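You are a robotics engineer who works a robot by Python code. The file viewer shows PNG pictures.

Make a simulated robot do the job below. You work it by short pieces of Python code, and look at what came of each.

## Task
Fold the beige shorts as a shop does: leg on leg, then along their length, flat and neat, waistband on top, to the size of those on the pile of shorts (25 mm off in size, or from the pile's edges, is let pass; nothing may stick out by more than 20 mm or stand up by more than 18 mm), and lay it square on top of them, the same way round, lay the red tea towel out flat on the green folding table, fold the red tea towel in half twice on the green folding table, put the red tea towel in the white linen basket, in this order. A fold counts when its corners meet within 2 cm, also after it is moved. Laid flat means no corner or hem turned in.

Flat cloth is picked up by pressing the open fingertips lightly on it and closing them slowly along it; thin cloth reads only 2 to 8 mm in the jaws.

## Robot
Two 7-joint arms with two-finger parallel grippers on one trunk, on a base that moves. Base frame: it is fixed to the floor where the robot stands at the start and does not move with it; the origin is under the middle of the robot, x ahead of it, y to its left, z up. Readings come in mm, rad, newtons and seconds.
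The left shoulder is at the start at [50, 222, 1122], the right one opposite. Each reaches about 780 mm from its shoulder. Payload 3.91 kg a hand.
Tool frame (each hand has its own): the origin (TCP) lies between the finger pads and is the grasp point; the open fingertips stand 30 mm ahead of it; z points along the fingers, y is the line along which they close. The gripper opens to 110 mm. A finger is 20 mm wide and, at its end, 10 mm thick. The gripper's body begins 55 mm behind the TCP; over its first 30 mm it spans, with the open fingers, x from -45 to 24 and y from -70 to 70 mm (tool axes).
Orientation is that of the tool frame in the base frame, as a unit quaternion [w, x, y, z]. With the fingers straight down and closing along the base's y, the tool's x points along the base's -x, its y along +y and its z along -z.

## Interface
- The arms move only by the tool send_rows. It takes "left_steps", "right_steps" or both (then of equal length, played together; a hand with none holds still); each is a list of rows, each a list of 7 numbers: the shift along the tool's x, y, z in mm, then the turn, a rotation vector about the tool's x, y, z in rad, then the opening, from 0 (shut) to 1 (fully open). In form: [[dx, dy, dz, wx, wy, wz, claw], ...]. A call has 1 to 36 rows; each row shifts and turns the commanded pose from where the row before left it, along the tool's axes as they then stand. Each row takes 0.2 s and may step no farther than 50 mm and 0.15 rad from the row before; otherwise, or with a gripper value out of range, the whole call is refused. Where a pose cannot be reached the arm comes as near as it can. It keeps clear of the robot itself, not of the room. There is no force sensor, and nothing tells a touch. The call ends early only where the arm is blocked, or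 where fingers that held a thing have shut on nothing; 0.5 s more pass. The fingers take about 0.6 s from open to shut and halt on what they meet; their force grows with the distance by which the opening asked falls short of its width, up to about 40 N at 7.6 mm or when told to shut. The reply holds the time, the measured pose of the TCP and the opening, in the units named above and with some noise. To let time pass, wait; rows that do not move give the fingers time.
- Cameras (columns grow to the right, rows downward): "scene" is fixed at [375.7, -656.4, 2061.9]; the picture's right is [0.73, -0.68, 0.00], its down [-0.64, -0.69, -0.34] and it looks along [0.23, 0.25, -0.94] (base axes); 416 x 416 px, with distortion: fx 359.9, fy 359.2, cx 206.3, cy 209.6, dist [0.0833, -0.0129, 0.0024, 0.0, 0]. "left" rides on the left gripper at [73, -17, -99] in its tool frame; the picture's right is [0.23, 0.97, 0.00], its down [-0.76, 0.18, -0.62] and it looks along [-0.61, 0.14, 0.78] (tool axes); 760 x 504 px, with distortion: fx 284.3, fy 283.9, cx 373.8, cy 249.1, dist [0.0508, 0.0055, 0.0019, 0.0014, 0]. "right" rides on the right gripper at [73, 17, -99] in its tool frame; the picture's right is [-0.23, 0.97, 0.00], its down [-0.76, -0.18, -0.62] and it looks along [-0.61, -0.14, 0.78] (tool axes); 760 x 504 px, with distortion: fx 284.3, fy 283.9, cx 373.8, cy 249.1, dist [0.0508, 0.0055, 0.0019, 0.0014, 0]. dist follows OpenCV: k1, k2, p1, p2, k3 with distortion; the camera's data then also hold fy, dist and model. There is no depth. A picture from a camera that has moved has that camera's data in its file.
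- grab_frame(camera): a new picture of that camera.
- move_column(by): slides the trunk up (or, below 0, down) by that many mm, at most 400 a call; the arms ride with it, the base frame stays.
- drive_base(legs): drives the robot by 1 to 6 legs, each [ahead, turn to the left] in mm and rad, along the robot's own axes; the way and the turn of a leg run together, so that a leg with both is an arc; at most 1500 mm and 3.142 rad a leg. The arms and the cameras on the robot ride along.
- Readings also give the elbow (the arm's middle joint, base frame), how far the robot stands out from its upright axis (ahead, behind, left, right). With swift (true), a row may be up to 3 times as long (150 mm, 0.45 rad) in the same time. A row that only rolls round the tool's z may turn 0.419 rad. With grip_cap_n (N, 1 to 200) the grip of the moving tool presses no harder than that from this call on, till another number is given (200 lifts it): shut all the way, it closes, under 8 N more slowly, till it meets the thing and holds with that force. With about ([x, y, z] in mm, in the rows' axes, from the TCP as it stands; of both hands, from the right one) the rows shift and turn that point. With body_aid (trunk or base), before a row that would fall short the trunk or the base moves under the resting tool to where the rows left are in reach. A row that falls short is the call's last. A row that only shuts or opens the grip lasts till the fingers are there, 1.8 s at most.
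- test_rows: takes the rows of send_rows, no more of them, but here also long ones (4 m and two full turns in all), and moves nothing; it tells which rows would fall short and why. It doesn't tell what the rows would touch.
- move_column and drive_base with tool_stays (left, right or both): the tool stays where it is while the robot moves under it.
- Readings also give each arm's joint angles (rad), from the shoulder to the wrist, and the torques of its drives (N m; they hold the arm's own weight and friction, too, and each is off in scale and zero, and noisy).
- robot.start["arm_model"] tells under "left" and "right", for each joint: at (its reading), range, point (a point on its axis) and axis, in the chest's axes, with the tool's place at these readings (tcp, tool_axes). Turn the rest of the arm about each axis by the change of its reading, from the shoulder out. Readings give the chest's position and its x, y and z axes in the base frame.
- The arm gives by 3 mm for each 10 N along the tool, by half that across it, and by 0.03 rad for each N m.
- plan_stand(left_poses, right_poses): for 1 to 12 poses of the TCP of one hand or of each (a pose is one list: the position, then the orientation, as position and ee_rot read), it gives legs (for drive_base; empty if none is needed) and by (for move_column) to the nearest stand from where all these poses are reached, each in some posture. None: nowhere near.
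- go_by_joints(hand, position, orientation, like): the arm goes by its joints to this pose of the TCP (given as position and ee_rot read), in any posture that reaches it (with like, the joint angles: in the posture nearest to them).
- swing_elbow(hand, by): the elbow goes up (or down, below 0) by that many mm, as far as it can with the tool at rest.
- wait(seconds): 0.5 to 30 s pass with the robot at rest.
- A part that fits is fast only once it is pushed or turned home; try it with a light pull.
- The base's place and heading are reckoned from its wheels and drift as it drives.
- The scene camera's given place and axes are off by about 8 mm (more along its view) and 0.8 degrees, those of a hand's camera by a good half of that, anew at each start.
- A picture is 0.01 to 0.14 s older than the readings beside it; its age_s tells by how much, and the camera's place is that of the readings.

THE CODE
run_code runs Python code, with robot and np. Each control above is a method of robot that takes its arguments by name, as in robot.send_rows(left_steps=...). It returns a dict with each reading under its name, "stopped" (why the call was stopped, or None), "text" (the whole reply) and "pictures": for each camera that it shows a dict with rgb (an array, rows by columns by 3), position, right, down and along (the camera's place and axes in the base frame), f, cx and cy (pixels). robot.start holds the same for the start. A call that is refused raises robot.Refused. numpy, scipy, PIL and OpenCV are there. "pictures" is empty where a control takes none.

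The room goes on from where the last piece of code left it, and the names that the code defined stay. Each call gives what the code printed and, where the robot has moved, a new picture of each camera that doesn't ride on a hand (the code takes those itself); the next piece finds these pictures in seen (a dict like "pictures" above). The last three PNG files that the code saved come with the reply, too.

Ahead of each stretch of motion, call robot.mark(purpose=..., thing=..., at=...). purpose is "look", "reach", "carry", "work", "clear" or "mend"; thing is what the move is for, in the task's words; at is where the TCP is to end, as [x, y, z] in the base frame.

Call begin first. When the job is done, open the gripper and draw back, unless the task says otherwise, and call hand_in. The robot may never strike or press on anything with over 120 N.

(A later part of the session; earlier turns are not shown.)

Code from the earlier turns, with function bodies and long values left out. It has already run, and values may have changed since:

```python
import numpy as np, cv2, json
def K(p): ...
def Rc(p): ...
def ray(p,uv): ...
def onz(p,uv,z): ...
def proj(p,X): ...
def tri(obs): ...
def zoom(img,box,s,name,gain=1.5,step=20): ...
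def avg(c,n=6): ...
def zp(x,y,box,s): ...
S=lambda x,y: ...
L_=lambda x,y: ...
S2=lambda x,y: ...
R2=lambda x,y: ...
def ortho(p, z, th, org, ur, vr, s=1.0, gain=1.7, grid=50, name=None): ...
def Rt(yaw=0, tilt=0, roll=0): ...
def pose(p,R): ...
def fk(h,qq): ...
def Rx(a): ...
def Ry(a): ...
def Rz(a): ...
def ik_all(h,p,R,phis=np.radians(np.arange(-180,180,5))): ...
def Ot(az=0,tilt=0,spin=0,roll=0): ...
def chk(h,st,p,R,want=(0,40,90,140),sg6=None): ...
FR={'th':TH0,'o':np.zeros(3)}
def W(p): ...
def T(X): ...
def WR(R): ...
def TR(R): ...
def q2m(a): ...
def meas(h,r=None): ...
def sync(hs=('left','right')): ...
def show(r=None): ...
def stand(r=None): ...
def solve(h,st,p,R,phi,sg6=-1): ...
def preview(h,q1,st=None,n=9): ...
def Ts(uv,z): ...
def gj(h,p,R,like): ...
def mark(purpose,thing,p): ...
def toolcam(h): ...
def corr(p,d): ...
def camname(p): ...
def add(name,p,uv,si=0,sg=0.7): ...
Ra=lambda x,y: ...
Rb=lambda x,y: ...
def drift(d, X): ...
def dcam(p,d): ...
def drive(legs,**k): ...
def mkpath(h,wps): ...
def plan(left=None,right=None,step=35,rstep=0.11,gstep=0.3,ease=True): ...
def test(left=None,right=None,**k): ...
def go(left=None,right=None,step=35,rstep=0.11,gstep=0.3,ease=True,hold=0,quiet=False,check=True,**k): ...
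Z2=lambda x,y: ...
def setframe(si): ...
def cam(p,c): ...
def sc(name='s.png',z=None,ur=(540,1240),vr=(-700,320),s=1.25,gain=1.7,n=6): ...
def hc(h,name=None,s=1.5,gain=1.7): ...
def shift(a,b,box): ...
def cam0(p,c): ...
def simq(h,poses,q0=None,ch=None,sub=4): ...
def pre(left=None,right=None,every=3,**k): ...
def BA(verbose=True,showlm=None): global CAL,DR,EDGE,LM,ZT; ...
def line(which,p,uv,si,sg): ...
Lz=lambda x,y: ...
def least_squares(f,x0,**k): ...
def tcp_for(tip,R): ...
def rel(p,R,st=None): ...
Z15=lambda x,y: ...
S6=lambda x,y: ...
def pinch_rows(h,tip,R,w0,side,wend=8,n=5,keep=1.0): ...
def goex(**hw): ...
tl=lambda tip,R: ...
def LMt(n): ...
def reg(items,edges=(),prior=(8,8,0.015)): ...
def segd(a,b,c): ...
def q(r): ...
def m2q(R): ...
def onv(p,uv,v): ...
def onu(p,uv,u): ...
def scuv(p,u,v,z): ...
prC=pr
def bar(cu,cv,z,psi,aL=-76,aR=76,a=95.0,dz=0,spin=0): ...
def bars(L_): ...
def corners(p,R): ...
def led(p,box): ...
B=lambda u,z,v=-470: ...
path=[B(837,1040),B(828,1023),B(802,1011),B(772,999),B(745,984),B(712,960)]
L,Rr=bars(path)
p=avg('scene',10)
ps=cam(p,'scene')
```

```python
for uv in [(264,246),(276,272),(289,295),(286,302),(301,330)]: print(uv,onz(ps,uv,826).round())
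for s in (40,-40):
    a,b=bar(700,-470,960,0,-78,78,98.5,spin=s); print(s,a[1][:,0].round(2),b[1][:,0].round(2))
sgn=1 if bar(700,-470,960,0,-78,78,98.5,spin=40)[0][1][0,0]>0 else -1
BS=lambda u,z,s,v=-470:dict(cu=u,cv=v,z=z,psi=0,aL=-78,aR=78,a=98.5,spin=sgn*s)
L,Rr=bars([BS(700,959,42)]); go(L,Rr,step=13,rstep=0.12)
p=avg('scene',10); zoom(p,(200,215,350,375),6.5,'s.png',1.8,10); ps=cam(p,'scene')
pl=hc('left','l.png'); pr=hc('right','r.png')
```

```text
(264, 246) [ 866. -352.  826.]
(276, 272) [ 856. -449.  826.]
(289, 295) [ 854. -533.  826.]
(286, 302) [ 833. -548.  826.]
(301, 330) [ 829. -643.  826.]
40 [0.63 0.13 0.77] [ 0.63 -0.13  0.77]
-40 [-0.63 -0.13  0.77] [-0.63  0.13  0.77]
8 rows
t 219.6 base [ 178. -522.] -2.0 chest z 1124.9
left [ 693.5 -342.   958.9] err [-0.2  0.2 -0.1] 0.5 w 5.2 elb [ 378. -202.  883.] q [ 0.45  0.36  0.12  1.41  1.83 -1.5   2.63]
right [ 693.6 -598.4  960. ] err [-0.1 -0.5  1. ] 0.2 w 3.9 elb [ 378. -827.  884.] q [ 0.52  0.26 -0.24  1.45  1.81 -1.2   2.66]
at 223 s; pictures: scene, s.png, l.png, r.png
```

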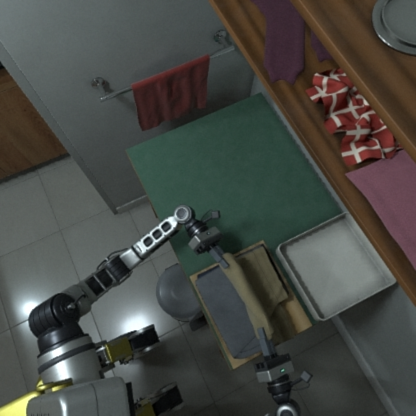

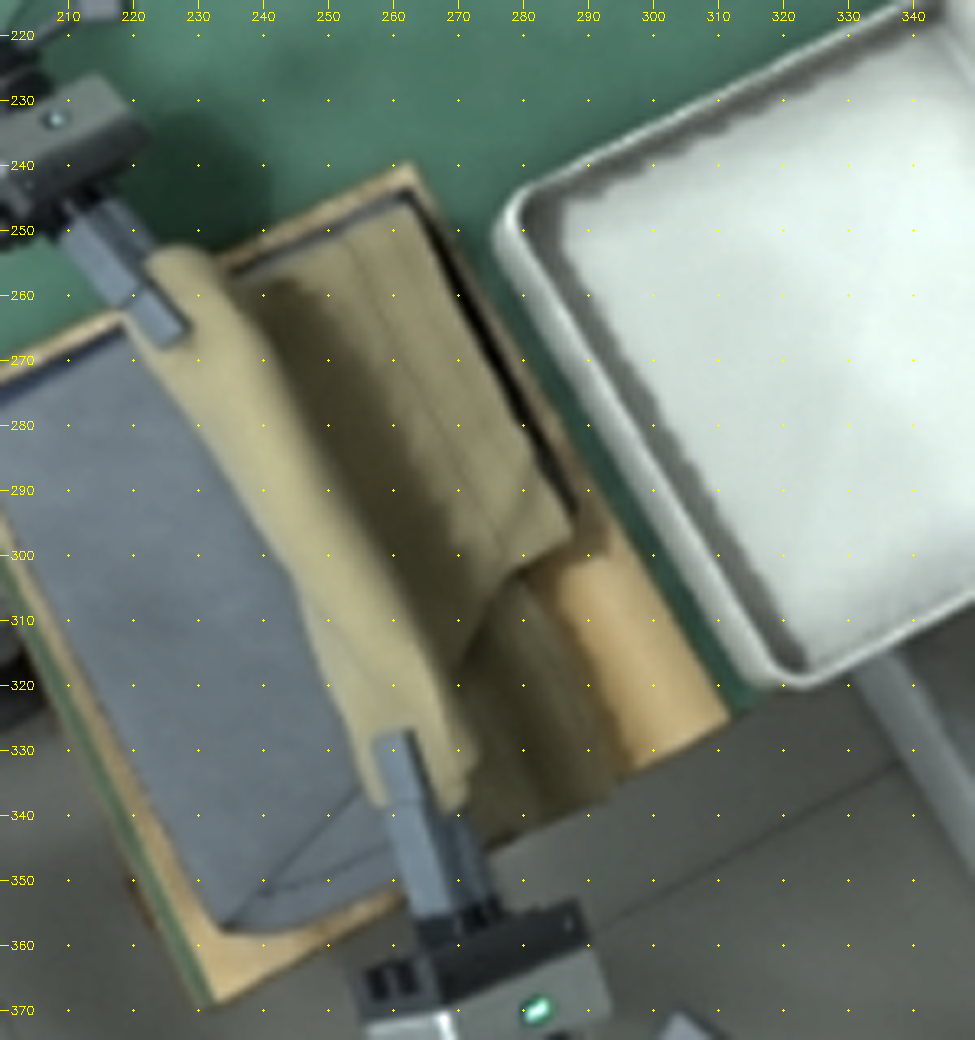

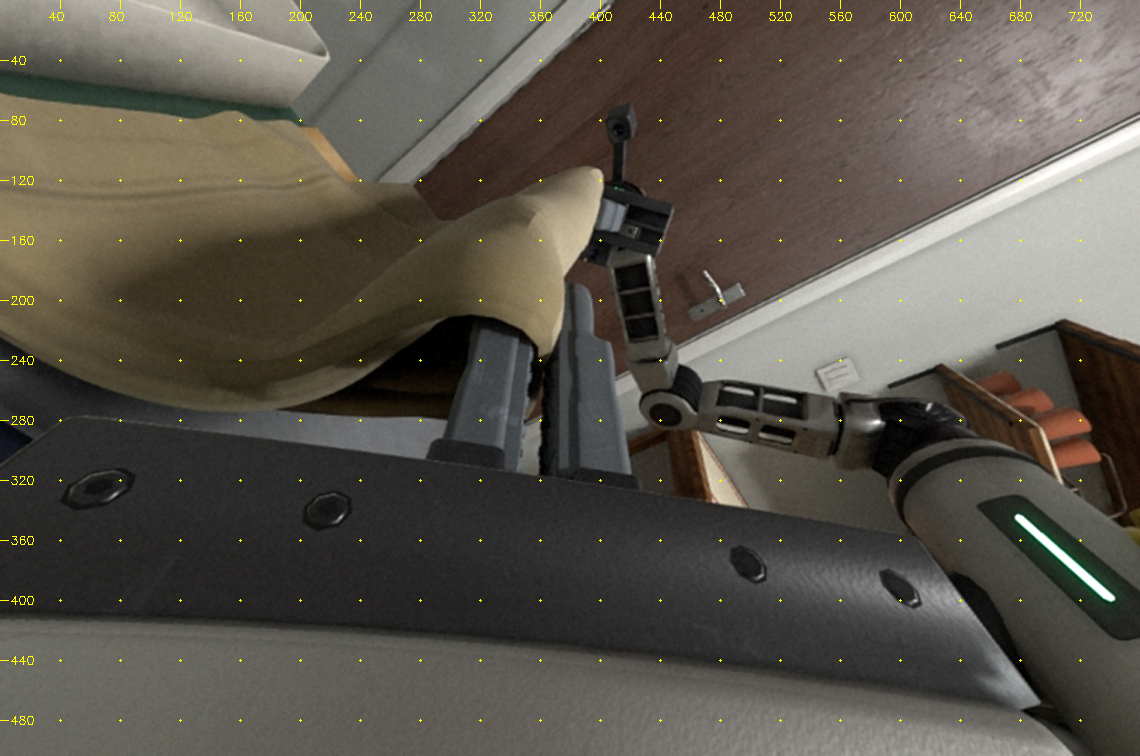

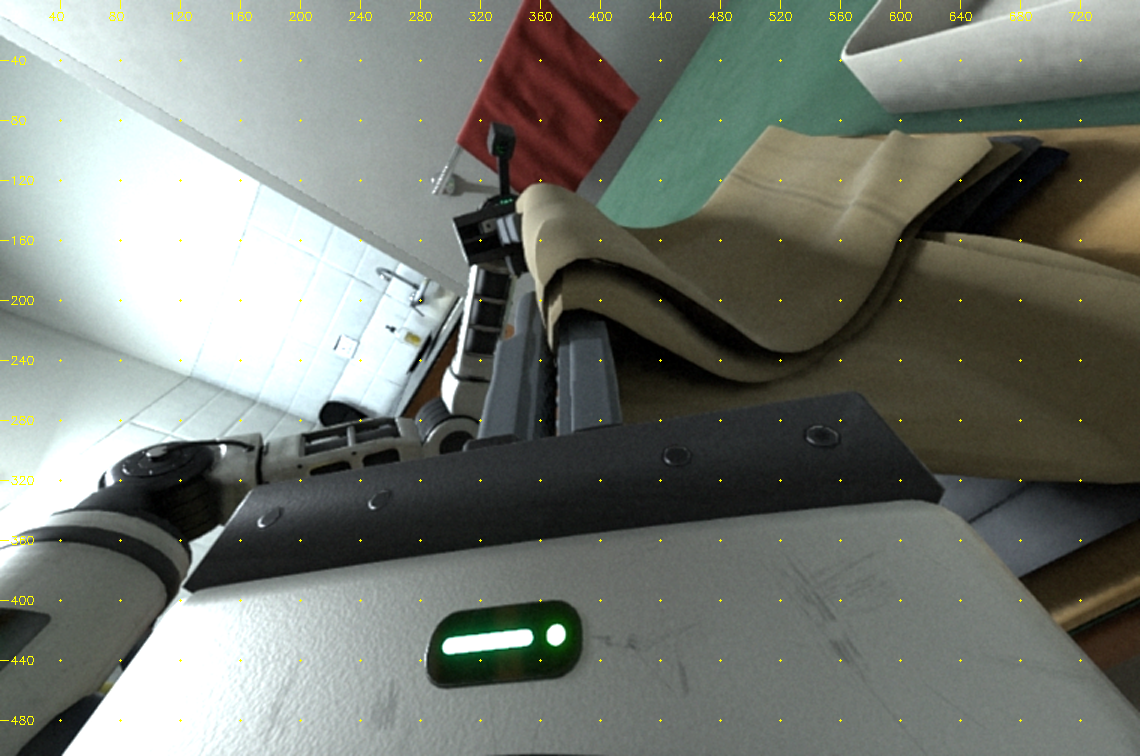

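```python
ortho(ps,822,0,(0,0),(560,920),(-700,-280),2.6,1.9,50,'s.png')
print('waistL',tri([(ps,(262,246.5)),(pr,(513,84))]),'waistR',tri([(ps,(288,296)),(pr,(660,96))]))
print('hem corner',tri([(ps,(294,337)),(pl,(274,123))]))
print('grey FR',tri([(ps,(288.5,294)),(pr,(694,93))]))
```

```text
waistL (array([ 856.481, -352.176,  839.769]), [1.0, 1.0]) waistR (array([ 843.699, -533.802,  839.831]), [2.1, 2.1])
hem corner (array([ 799.178, -650.506,  823.548]), [0.8, 0.8])
grey FR (array([ 855.81 , -529.736,  819.649]), [0.1, 0.1])
at 223 s; pictures: s.png
```

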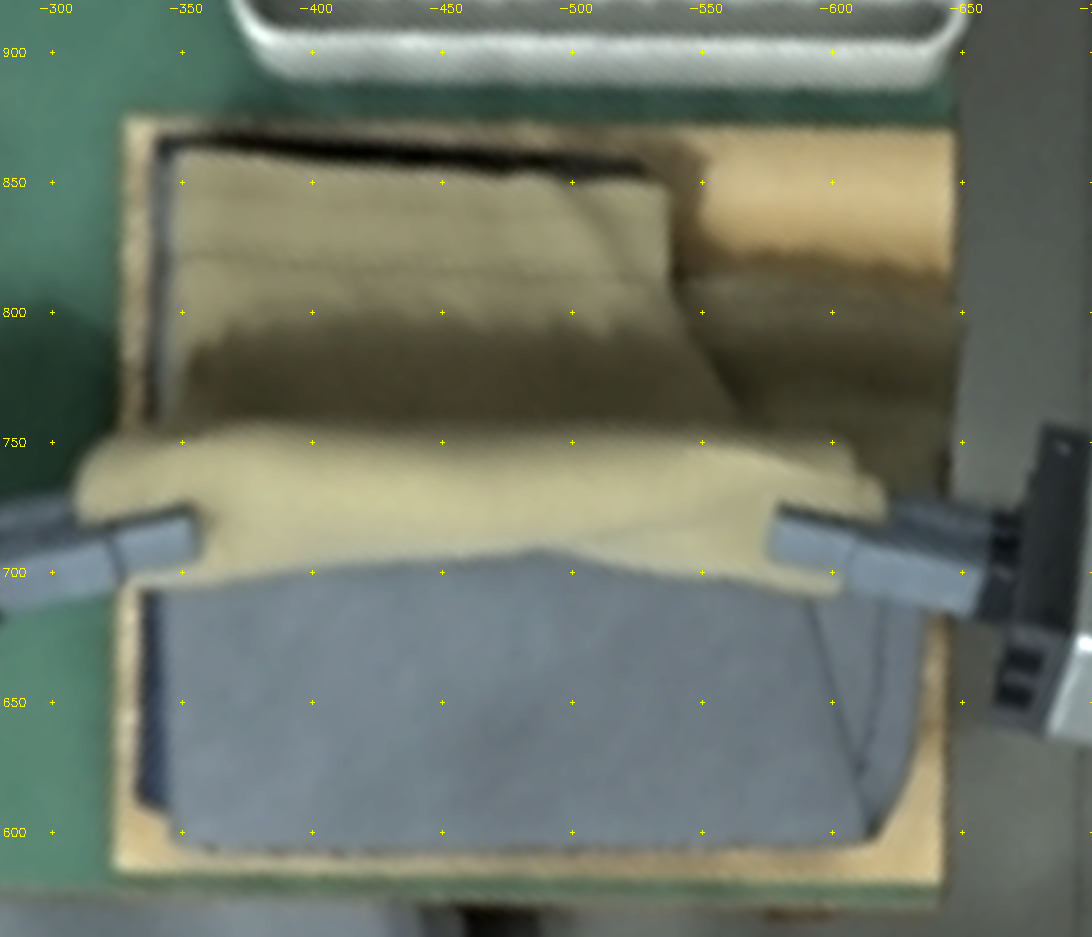

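```python
def BS(u,z,s,v=-469,psi=0): return dict(cu=u,cv=v,z=z,psi=psi,aL=-78,aR=78,a=98.5,spin=sgn*s)
L,Rr=bars([BS(668,921,36,psi=-0.4),BS(641,884,23,psi=-0.8),BS(624,860,9,psi=-1),BS(615,845,0,psi=-1)])
out,poses=plan(L,Rr,step=15,rstep=0.1)
for h in poses:
    print(h,[int(corners(T(p),Rz(-FR['th'])@R)[:,2].min()) for p,R,g in poses[h]])
go(L,Rr,step=15,rstep=0.1)
ps=sc('s.png',z=835,ur=(540,920),vr=(-720,-260),s=2.4,gain=1.9,n=10)
pl=hc('left','l.png'); pr=hc('right','r.png')
```

```text
left [873, 863, 853, 843, 834, 824, 816, 811, 807, 803, 801, 800]
right [873, 863, 853, 843, 834, 824, 816, 811, 807, 803, 801, 800]
12 rows
t 225.3 base [ 178. -522.] -2.0 chest z 1124.9
left [ 610.9 -341.5  845.3] err [-0.1 -0.4  0.3] 0.3 w 5.3 elb [ 293. -220.  844.] q [ 0.12  0.28  0.22  1.46  1.81 -1.59  1.64]
right [ 606.3 -597.   846.3] err [-0.3 -0.3  1.3] 0.3 w 3.9 elb [ 276. -815.  839.] q [ 0.13  0.23 -0.17  1.57  1.79 -1.21  1.66]
at 227 s; pictures: scene, s.png, l.png, r.png
```

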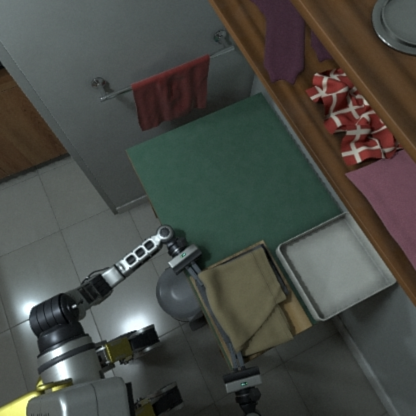

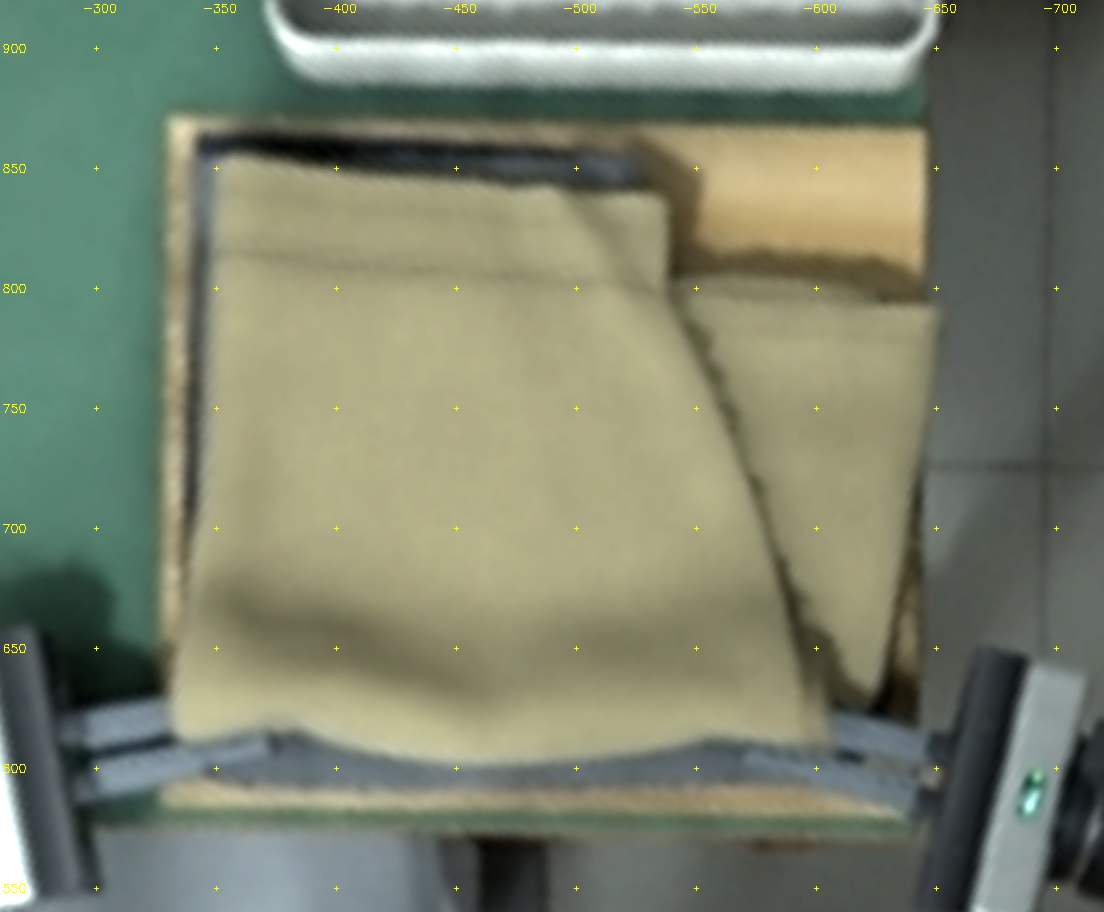

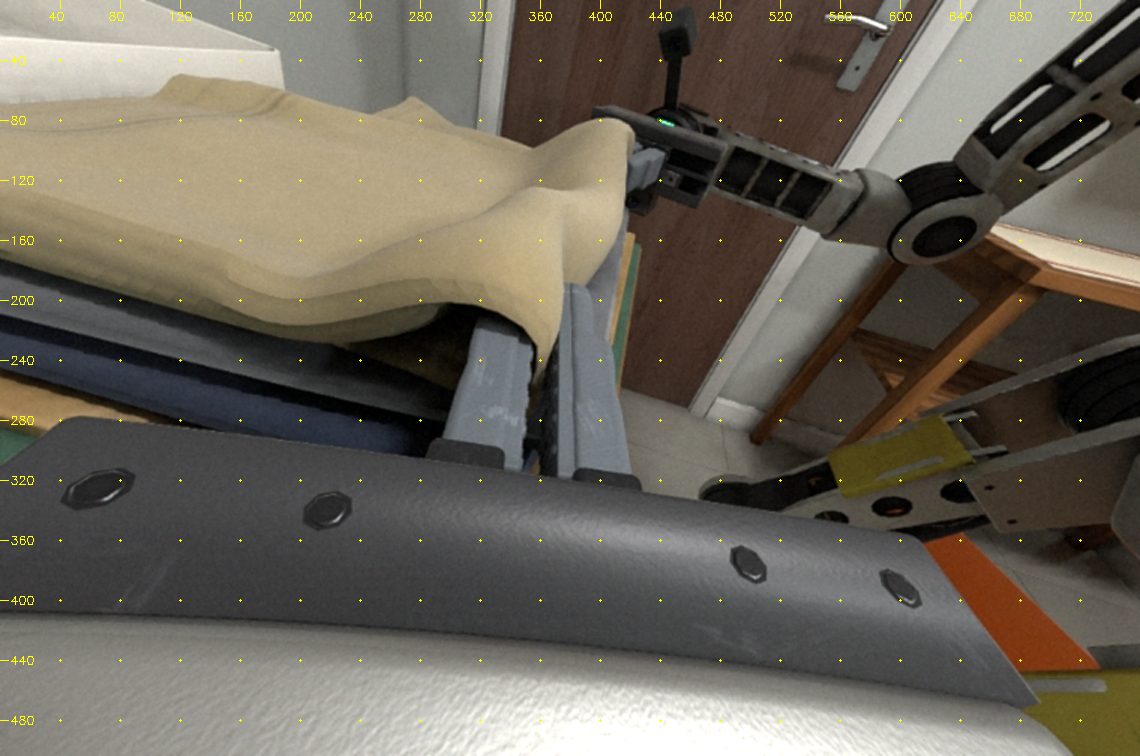

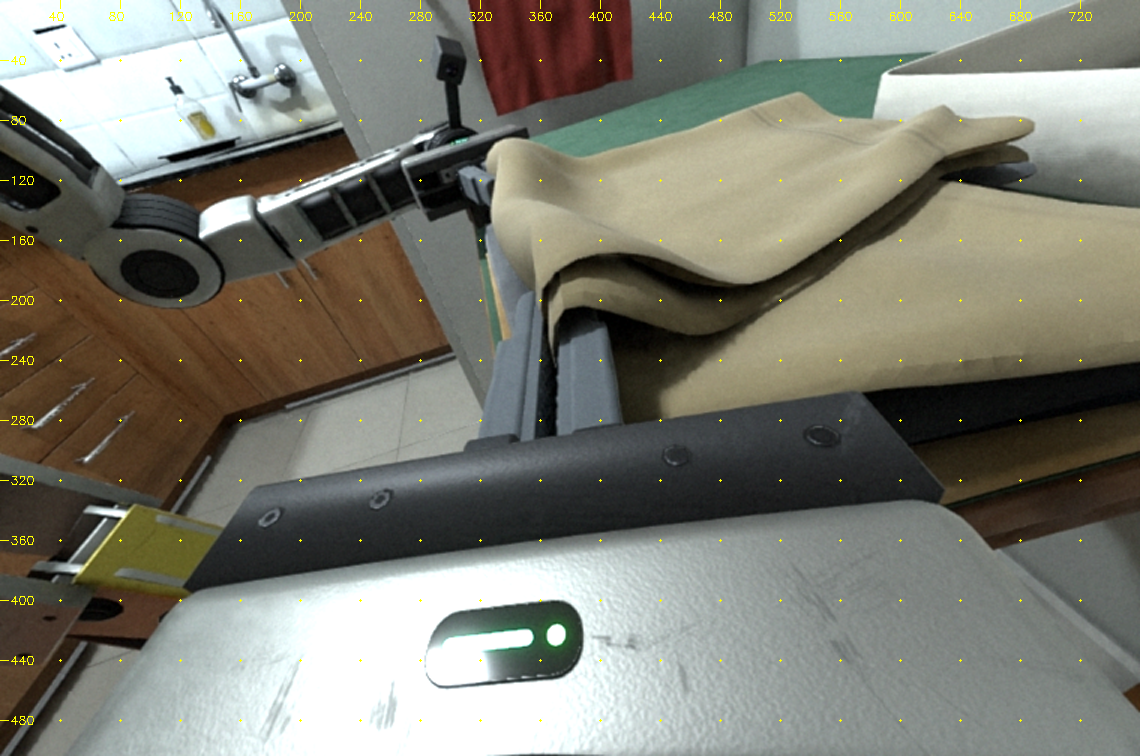

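```python
a,b=bar(**BS(614,840,0,psi=-1))
L=[(a[0],a[1],0.0),(a[0],a[1],0.2),(a[0]-a[1][:,2]*25,a[1],0.2),(a[0]-a[1][:,2]*62+[0,0,4],a[1],0.2)]
Rr=[(b[0],b[1],0.0),(b[0],b[1],0.2),(b[0]-b[1][:,2]*25,b[1],0.2),(b[0]-b[1][:,2]*62+[0,0,4],b[1],0.2)]
mark('clear','beige shorts',Rr[-1][0])
go(L,Rr,step=14,gstep=0.07)
ps=sc('s.png',z=835,ur=(540,920),vr=(-720,-260),s=2.4,gain=1.9,n=10)
pl=hc('left','l.png'); pr=hc('right','r.png')
```

```text
9 rows
t 229.7 base [ 178. -522.] -2.0 chest z 1124.9
left [ 597.2 -279.7  844. ] err [-0.9  0.5  0. ] 0.3 w 21.6 elb [ 289. -190.  854.] q [ 0.11  0.38  0.3   1.37  1.9  -1.7   1.6 ]
right [ 591.3 -657.8  845.2] err [-0.3 -0.7  1.2] 0.2 w 21.9 elb [ 259. -844.  845.] q [ 0.08  0.33 -0.07  1.58  1.89 -1.31  1.64]
at 230 s; pictures: scene, s.png, l.png, r.png
```

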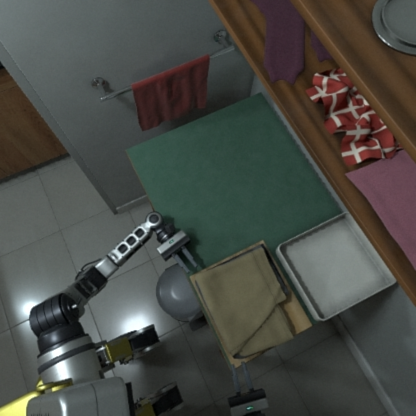

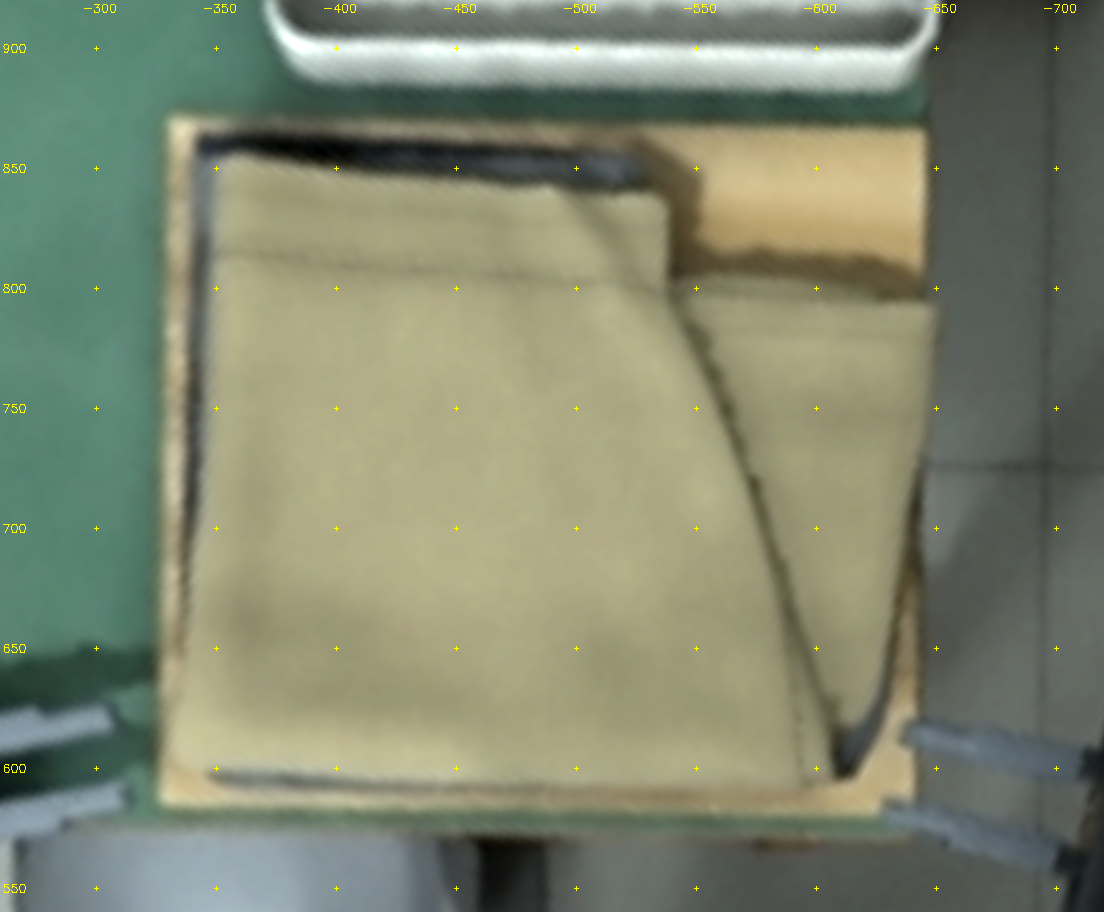

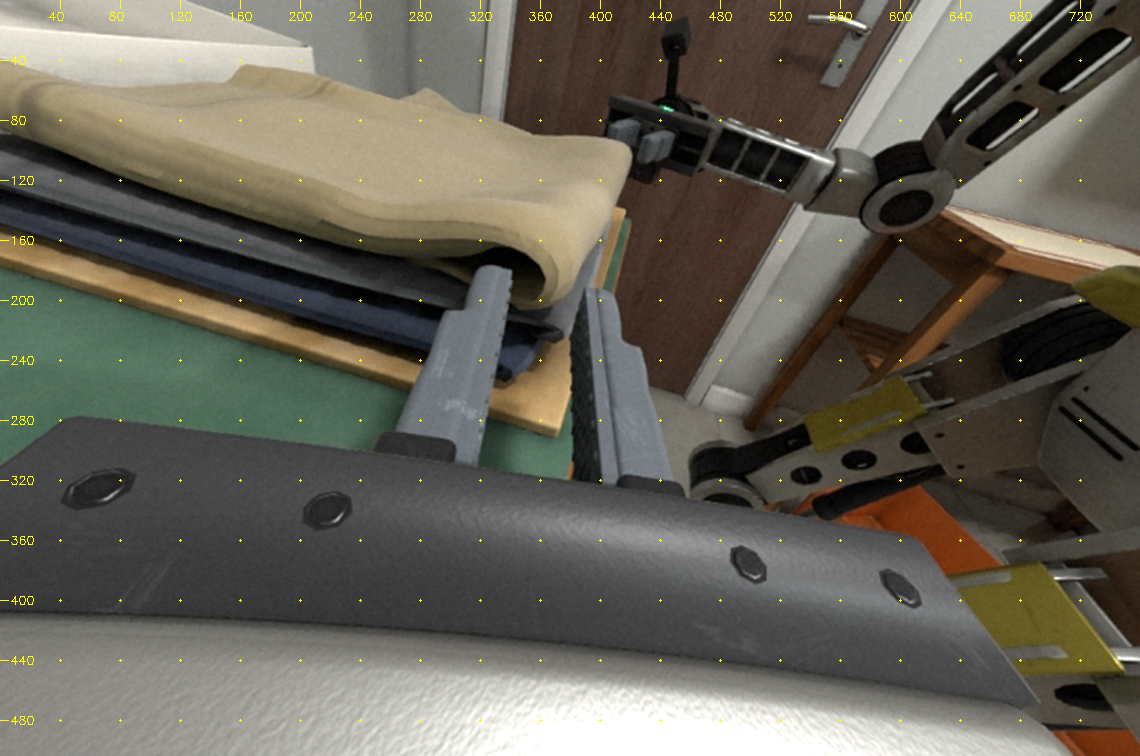

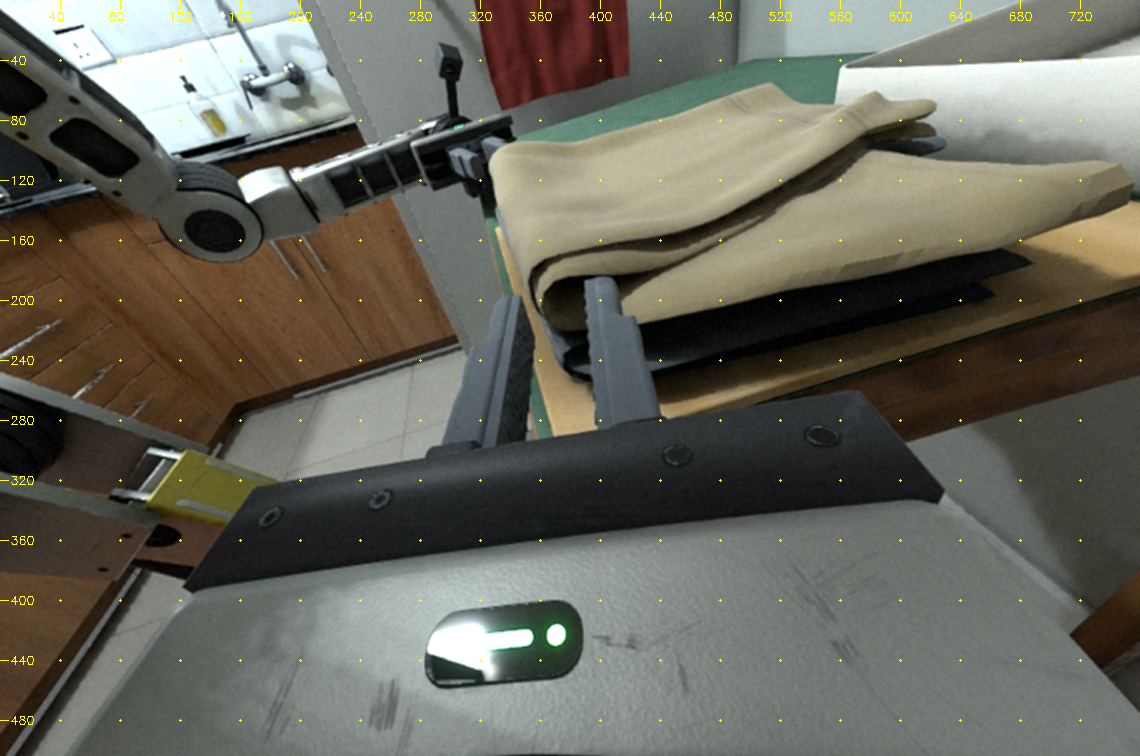

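```python
plF=cam(avg('left',4),'left'); prF=cam(avg('right',4),'right')
zoom(plF,(130,30,440,240),3.6,'l.png',1.6,20); zoom(prF,(320,40,660,240),3.3,'r.png',1.6,20)
print('left loop top',[onv(plF,(335,133),v).round().tolist() for v in (-336,-345,-355)])
print('left loop inner top',onv(plF,(335,165),-335).round(),'bottom',onv(plF,(352,207),-338).round(),'nose',onv(plF,(381,180),-340).round())
print('left mid top',[onv(plF,(240,140),v).round().tolist() for v in (-343,-350)], [onv(plF,(120,95),v).round().tolist() for v in (-348,-355)])
print('left sees right loop top',[onv(plF,(400,92),v).round().tolist() for v in (-560,-590)])
print('right loop top',[onv(prF,(385,168),v).round().tolist() for v in (-592,-585)], 'right sees left loop top',[onv(prF,(345,94),v).round().tolist() for v in (-340,-360)])
print('ridge',tri([(plF,(160,43)),(prF,(583,61))]))
print('waist R top',tri([(ps,scuv(ps,839,-538,835)),(prF,(624,71))]),'low',tri([(ps,scuv(ps,839,-538,835)),(prF,(624,87))]))
print('waist L',tri([(ps,scuv(ps,857,-351,835)),(prF,(514,55))]))
print('hem corner',tri([(ps,scuv(ps,793,-650,835)),(plF,(286,58))]))
```

```text
left loop top [[627.0, -336.0, 863.0], [629.0, -345.0, 860.0], [632.0, -355.0, 856.0]]
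left loop inner top [ 624. -335.  847.] bottom [ 611. -338.  823.] nose [ 598. -340.  844.]
left mid top [[683.0, -343.0, 840.0], [687.0, -350.0, 837.0]] [[755.0, -348.0, 841.0], [762.0, -355.0, 838.0]]
left sees right loop top [[617.0, -560.0, 852.0], [620.0, -590.0, 847.0]]
right loop top [[617.0, -592.0, 849.0], [618.0, -585.0, 847.0]] right sees left loop top [[630.0, -340.0, 859.0], [628.0, -360.0, 862.0]]
ridge (array([ 840.334, -485.052,  841.929]), [1.2, 1.2])
waist R top (array([ 836.012, -536.197,  839.277]), [2.6, 2.6]) low (array([ 839.459, -536.552,  826.657]), [2.2, 2.2])
waist L (array([ 856.405, -352.744,  841.992]), [1.4, 1.4])
hem corner (array([ 792.809, -650.108,  834.806]), [0.2, 0.2])
at 230 s; pictures: l.png, r.png
```

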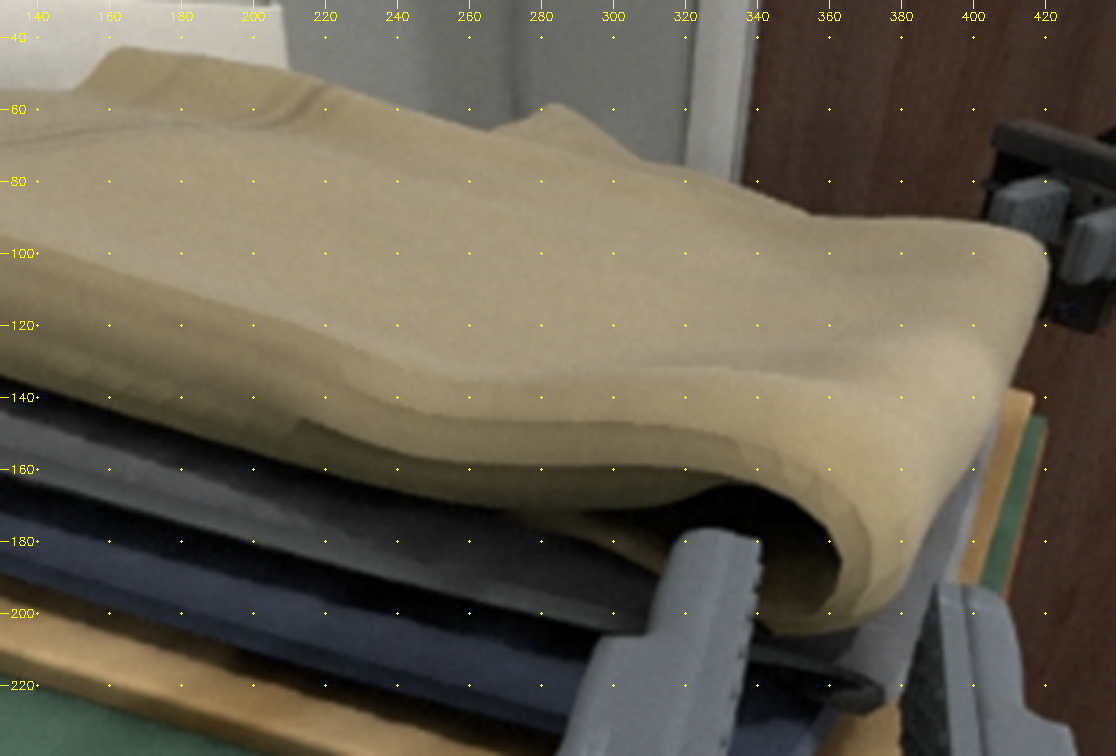

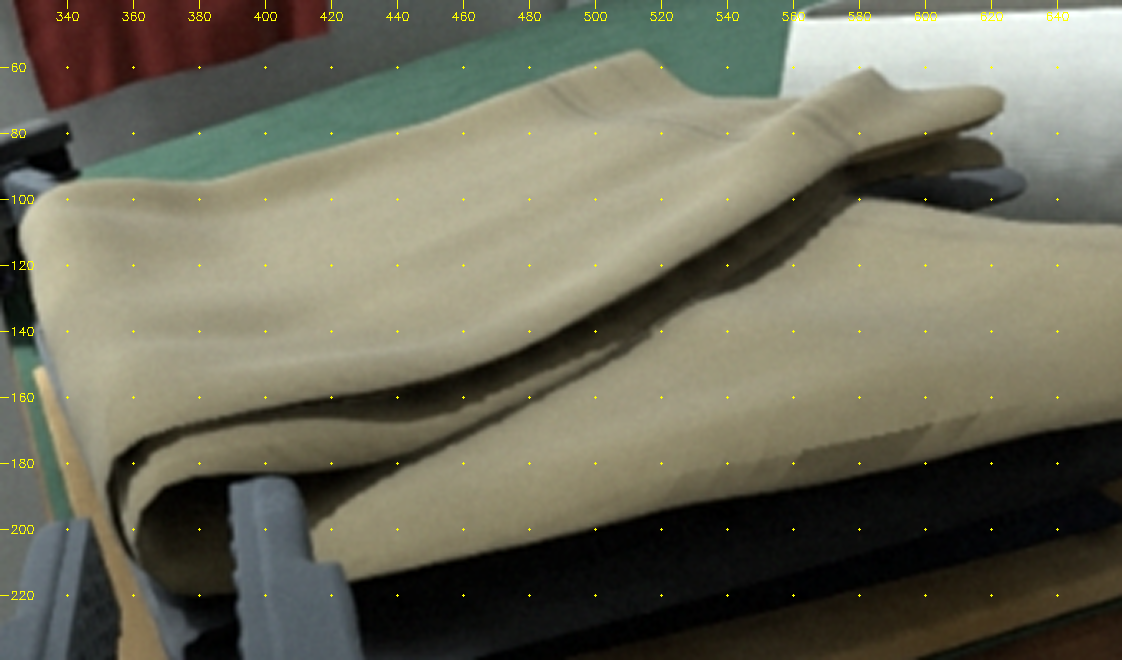

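```python
RLp,RRp=Ot(-86,90,180),Ot(86,90,180)
tL=np.array([617,-402,0.])-30*RLp[:,2]; tR=np.array([615,-560,0.])-30*RRp[:,2]
Z=lambda p,z:np.array([p[0],p[1],z])
L=[((602,-284,880),Ot(-82,90,180),0.15),(Z(tL,880),RLp,0.14),(Z(tL,852),RLp,0.14),(Z(tL,838.5),RLp,0.14)]
Rr=[((598,-655,872),Ot(82,90,180),0.15),(Z(tR,872),RRp,0.14),(Z(tR,851),RRp,0.14),(Z(tR,838),RRp,0.14)]
mark('work','beige shorts',Z(tL,838))
go(L,Rr,step=16,hold=3)
pl=hc('left','l0.png')
go([(Z(tL,882)+[0,20,0],RLp,0.14)],[(Z(tR,876)+[0,-20,0],RRp,0.14)],step=18,hold=2)
ps=sc('s.png',z=835,ur=(540,920),vr=(-720,-260),s=2.4,gain=1.9,n=10)
pl=hc('left','l.png'); pr=hc('right','r.png')
```

```text
15 rows
t 232.8 base [ 178. -522.] -2.0 chest z 1126.1
left [ 613.8 -372.1  843. ] err [-1.1 -0.   4.5] 0.4 w 15.9 elb [ 316. -227.  849.] q [ 0.2   0.26  0.13  1.38  1.8  -1.64  1.61]
right [ 611.9 -590.2  840.3] err [-1.1 -0.3  2.3] 0.4 w 15.9 elb [ 313. -815.  850.] q [ 0.26  0.23 -0.23  1.39  1.85 -1.36  1.6 ]
6 rows
t 235.9 base [ 178. -522.] -2.0 chest z 1125.9
left [ 614.3 -351.7  882.2] err [-0.6  0.4  0.2] 0.2 w 15.6 elb [ 318. -213.  854.] q [ 0.21  0.31  0.17  1.47  1.85 -1.66  1.73]
right [ 612.5 -610.7  877.6] err [-0.4 -0.8  1.6] 0.2 w 15.9 elb [ 313. -832.  855.] q [ 0.27  0.29 -0.19  1.5   1.87 -1.37  1.71]
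at 236 s; pictures: scene, s.png, l.png, r.png
```

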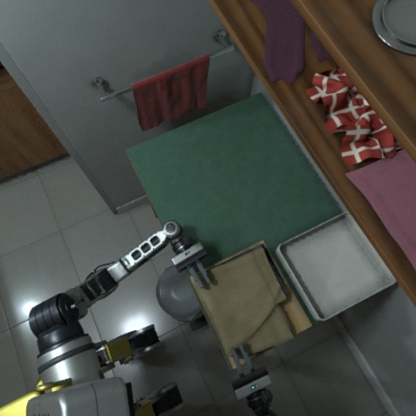

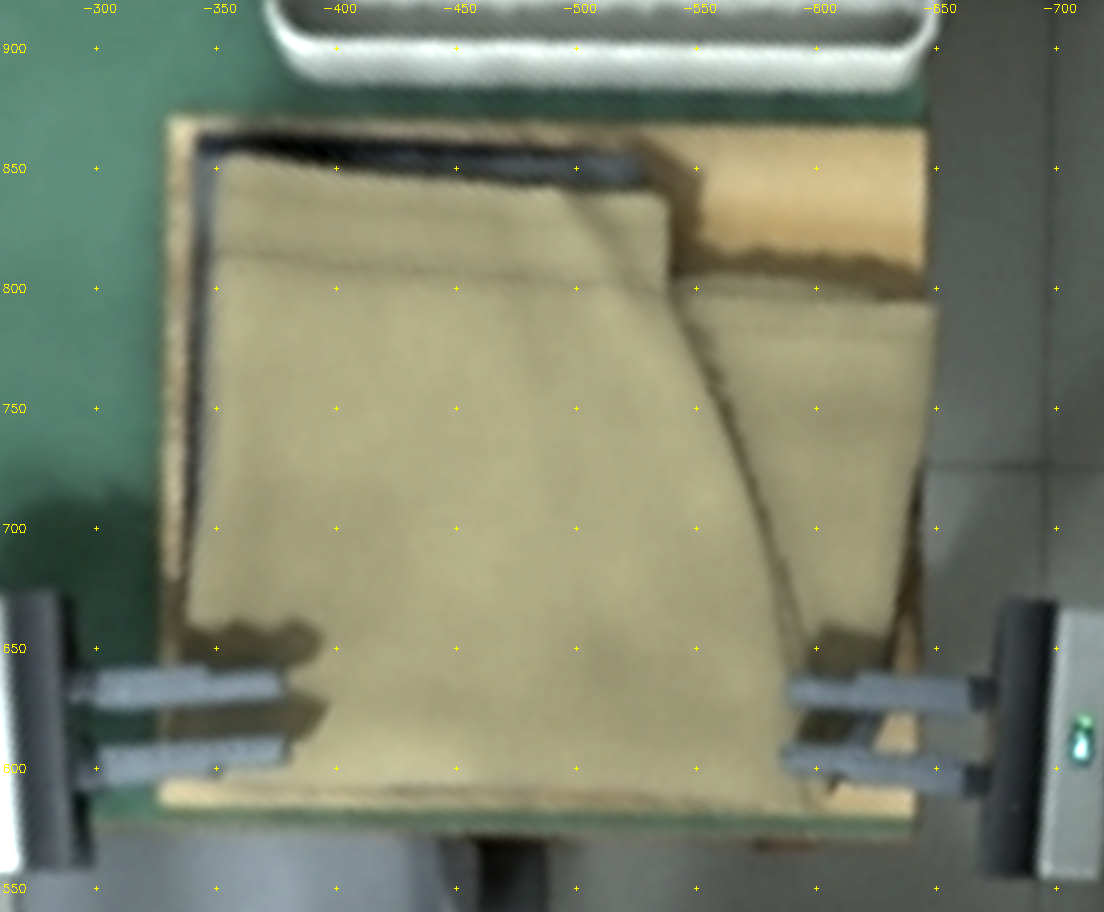

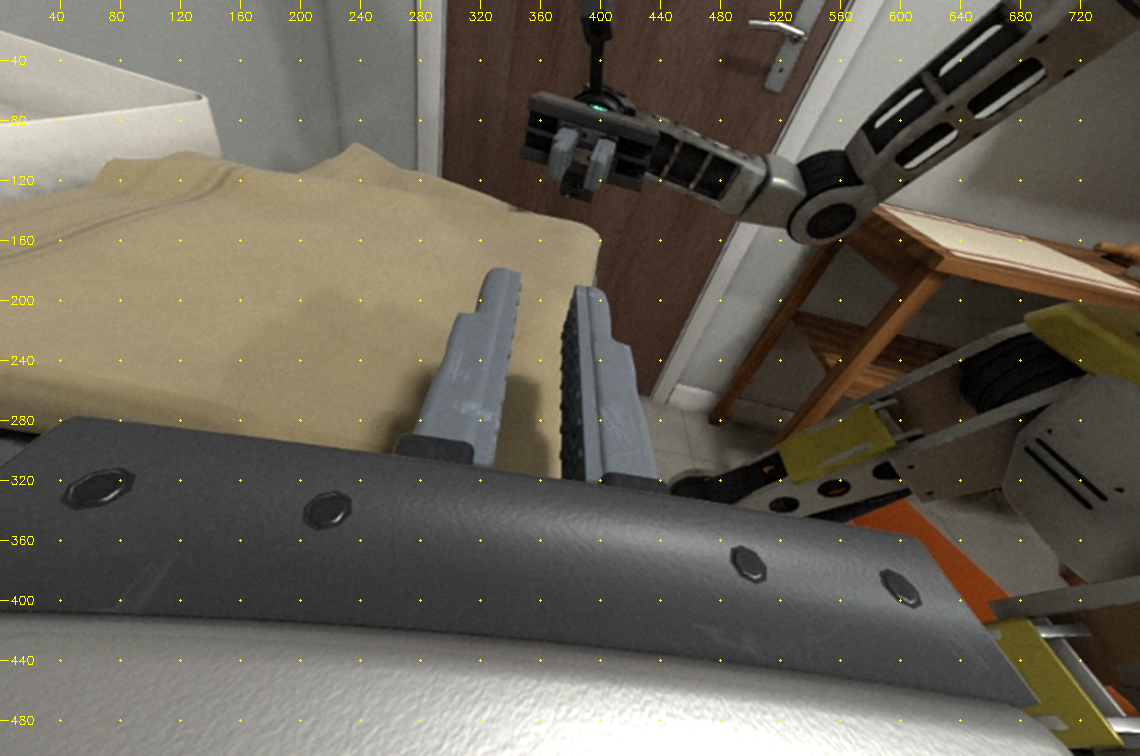

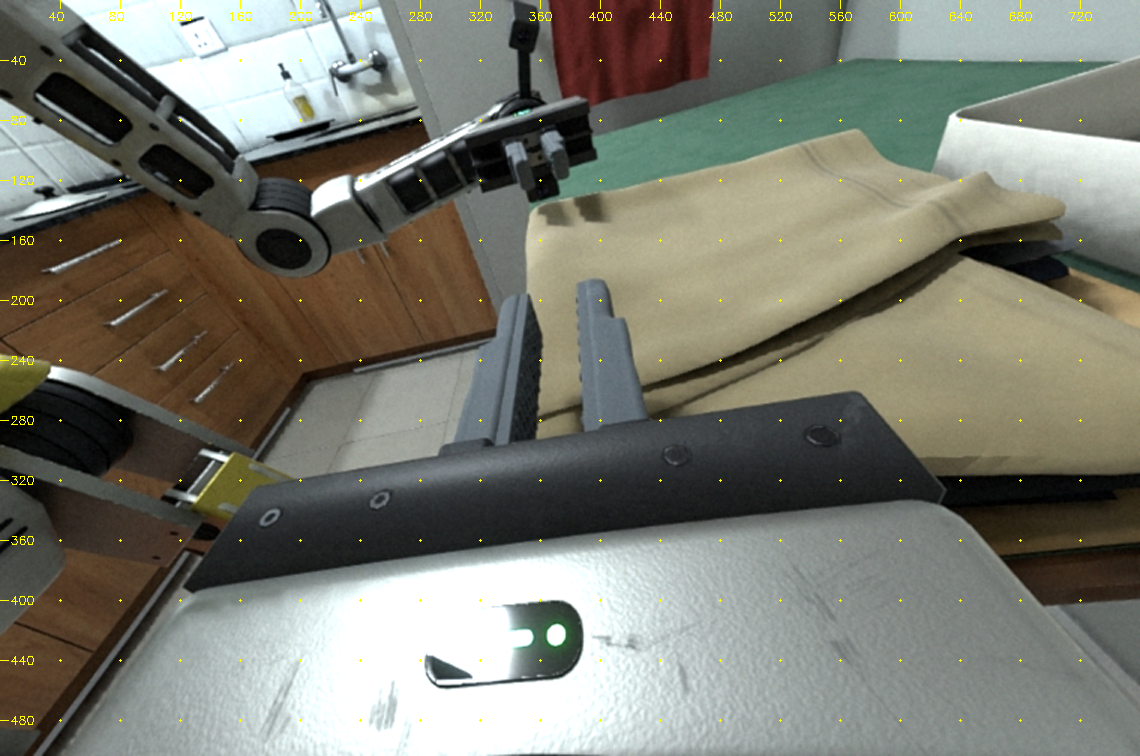

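```python
plF=cam(avg('left',6),'left'); prF=cam(avg('right',6),'right')
zoom(plF,(40,80,440,240),2.9,'l.png',1.6,20); zoom(prF,(330,70,740,300),2.8,'r.png',1.6,20)
for uv in [(357,137),(375,133),(400,130),(440,124),(500,105),(572,87)]: print('left edge',uv,onv(prF,uv,-345).round(),onv(prF,uv,-360).round())
for uv in [(395,153),(380,147),(340,140),(300,121),(275,114)]: print('right edge',uv,onv(plF,uv,-590).round(),onv(plF,uv,-560).round())
ps=sc('s.png',z=835,ur=(560,880),vr=(-680,-300),s=3,gain=2.3,n=16)
```

```text
left edge (357, 137) [ 604. -345.  850.] [ 605. -360.  854.]
left edge (375, 133) [ 627. -345.  849.] [ 627. -360.  853.]
left edge (400, 130) [ 659. -345.  844.] [ 657. -360.  849.]
left edge (440, 124) [ 709. -345.  839.] [ 705. -360.  843.]
left edge (500, 105) [ 781. -345.  842.] [ 775. -360.  846.]
left edge (572, 87) [ 862. -345.  839.] [ 852. -360.  843.]
right edge (395, 153) [ 590. -590.  836.] [ 593. -560.  846.]
right edge (380, 147) [ 609. -590.  838.] [ 610. -560.  848.]
right edge (340, 140) [ 655. -590.  834.] [ 651. -560.  845.]
right edge (300, 121) [ 701. -590.  843.] [ 693. -560.  853.]
right edge (275, 114) [ 728. -590.  844.] [ 718. -560.  853.]
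at 236 s; pictures: l.png, r.png, s.png
```

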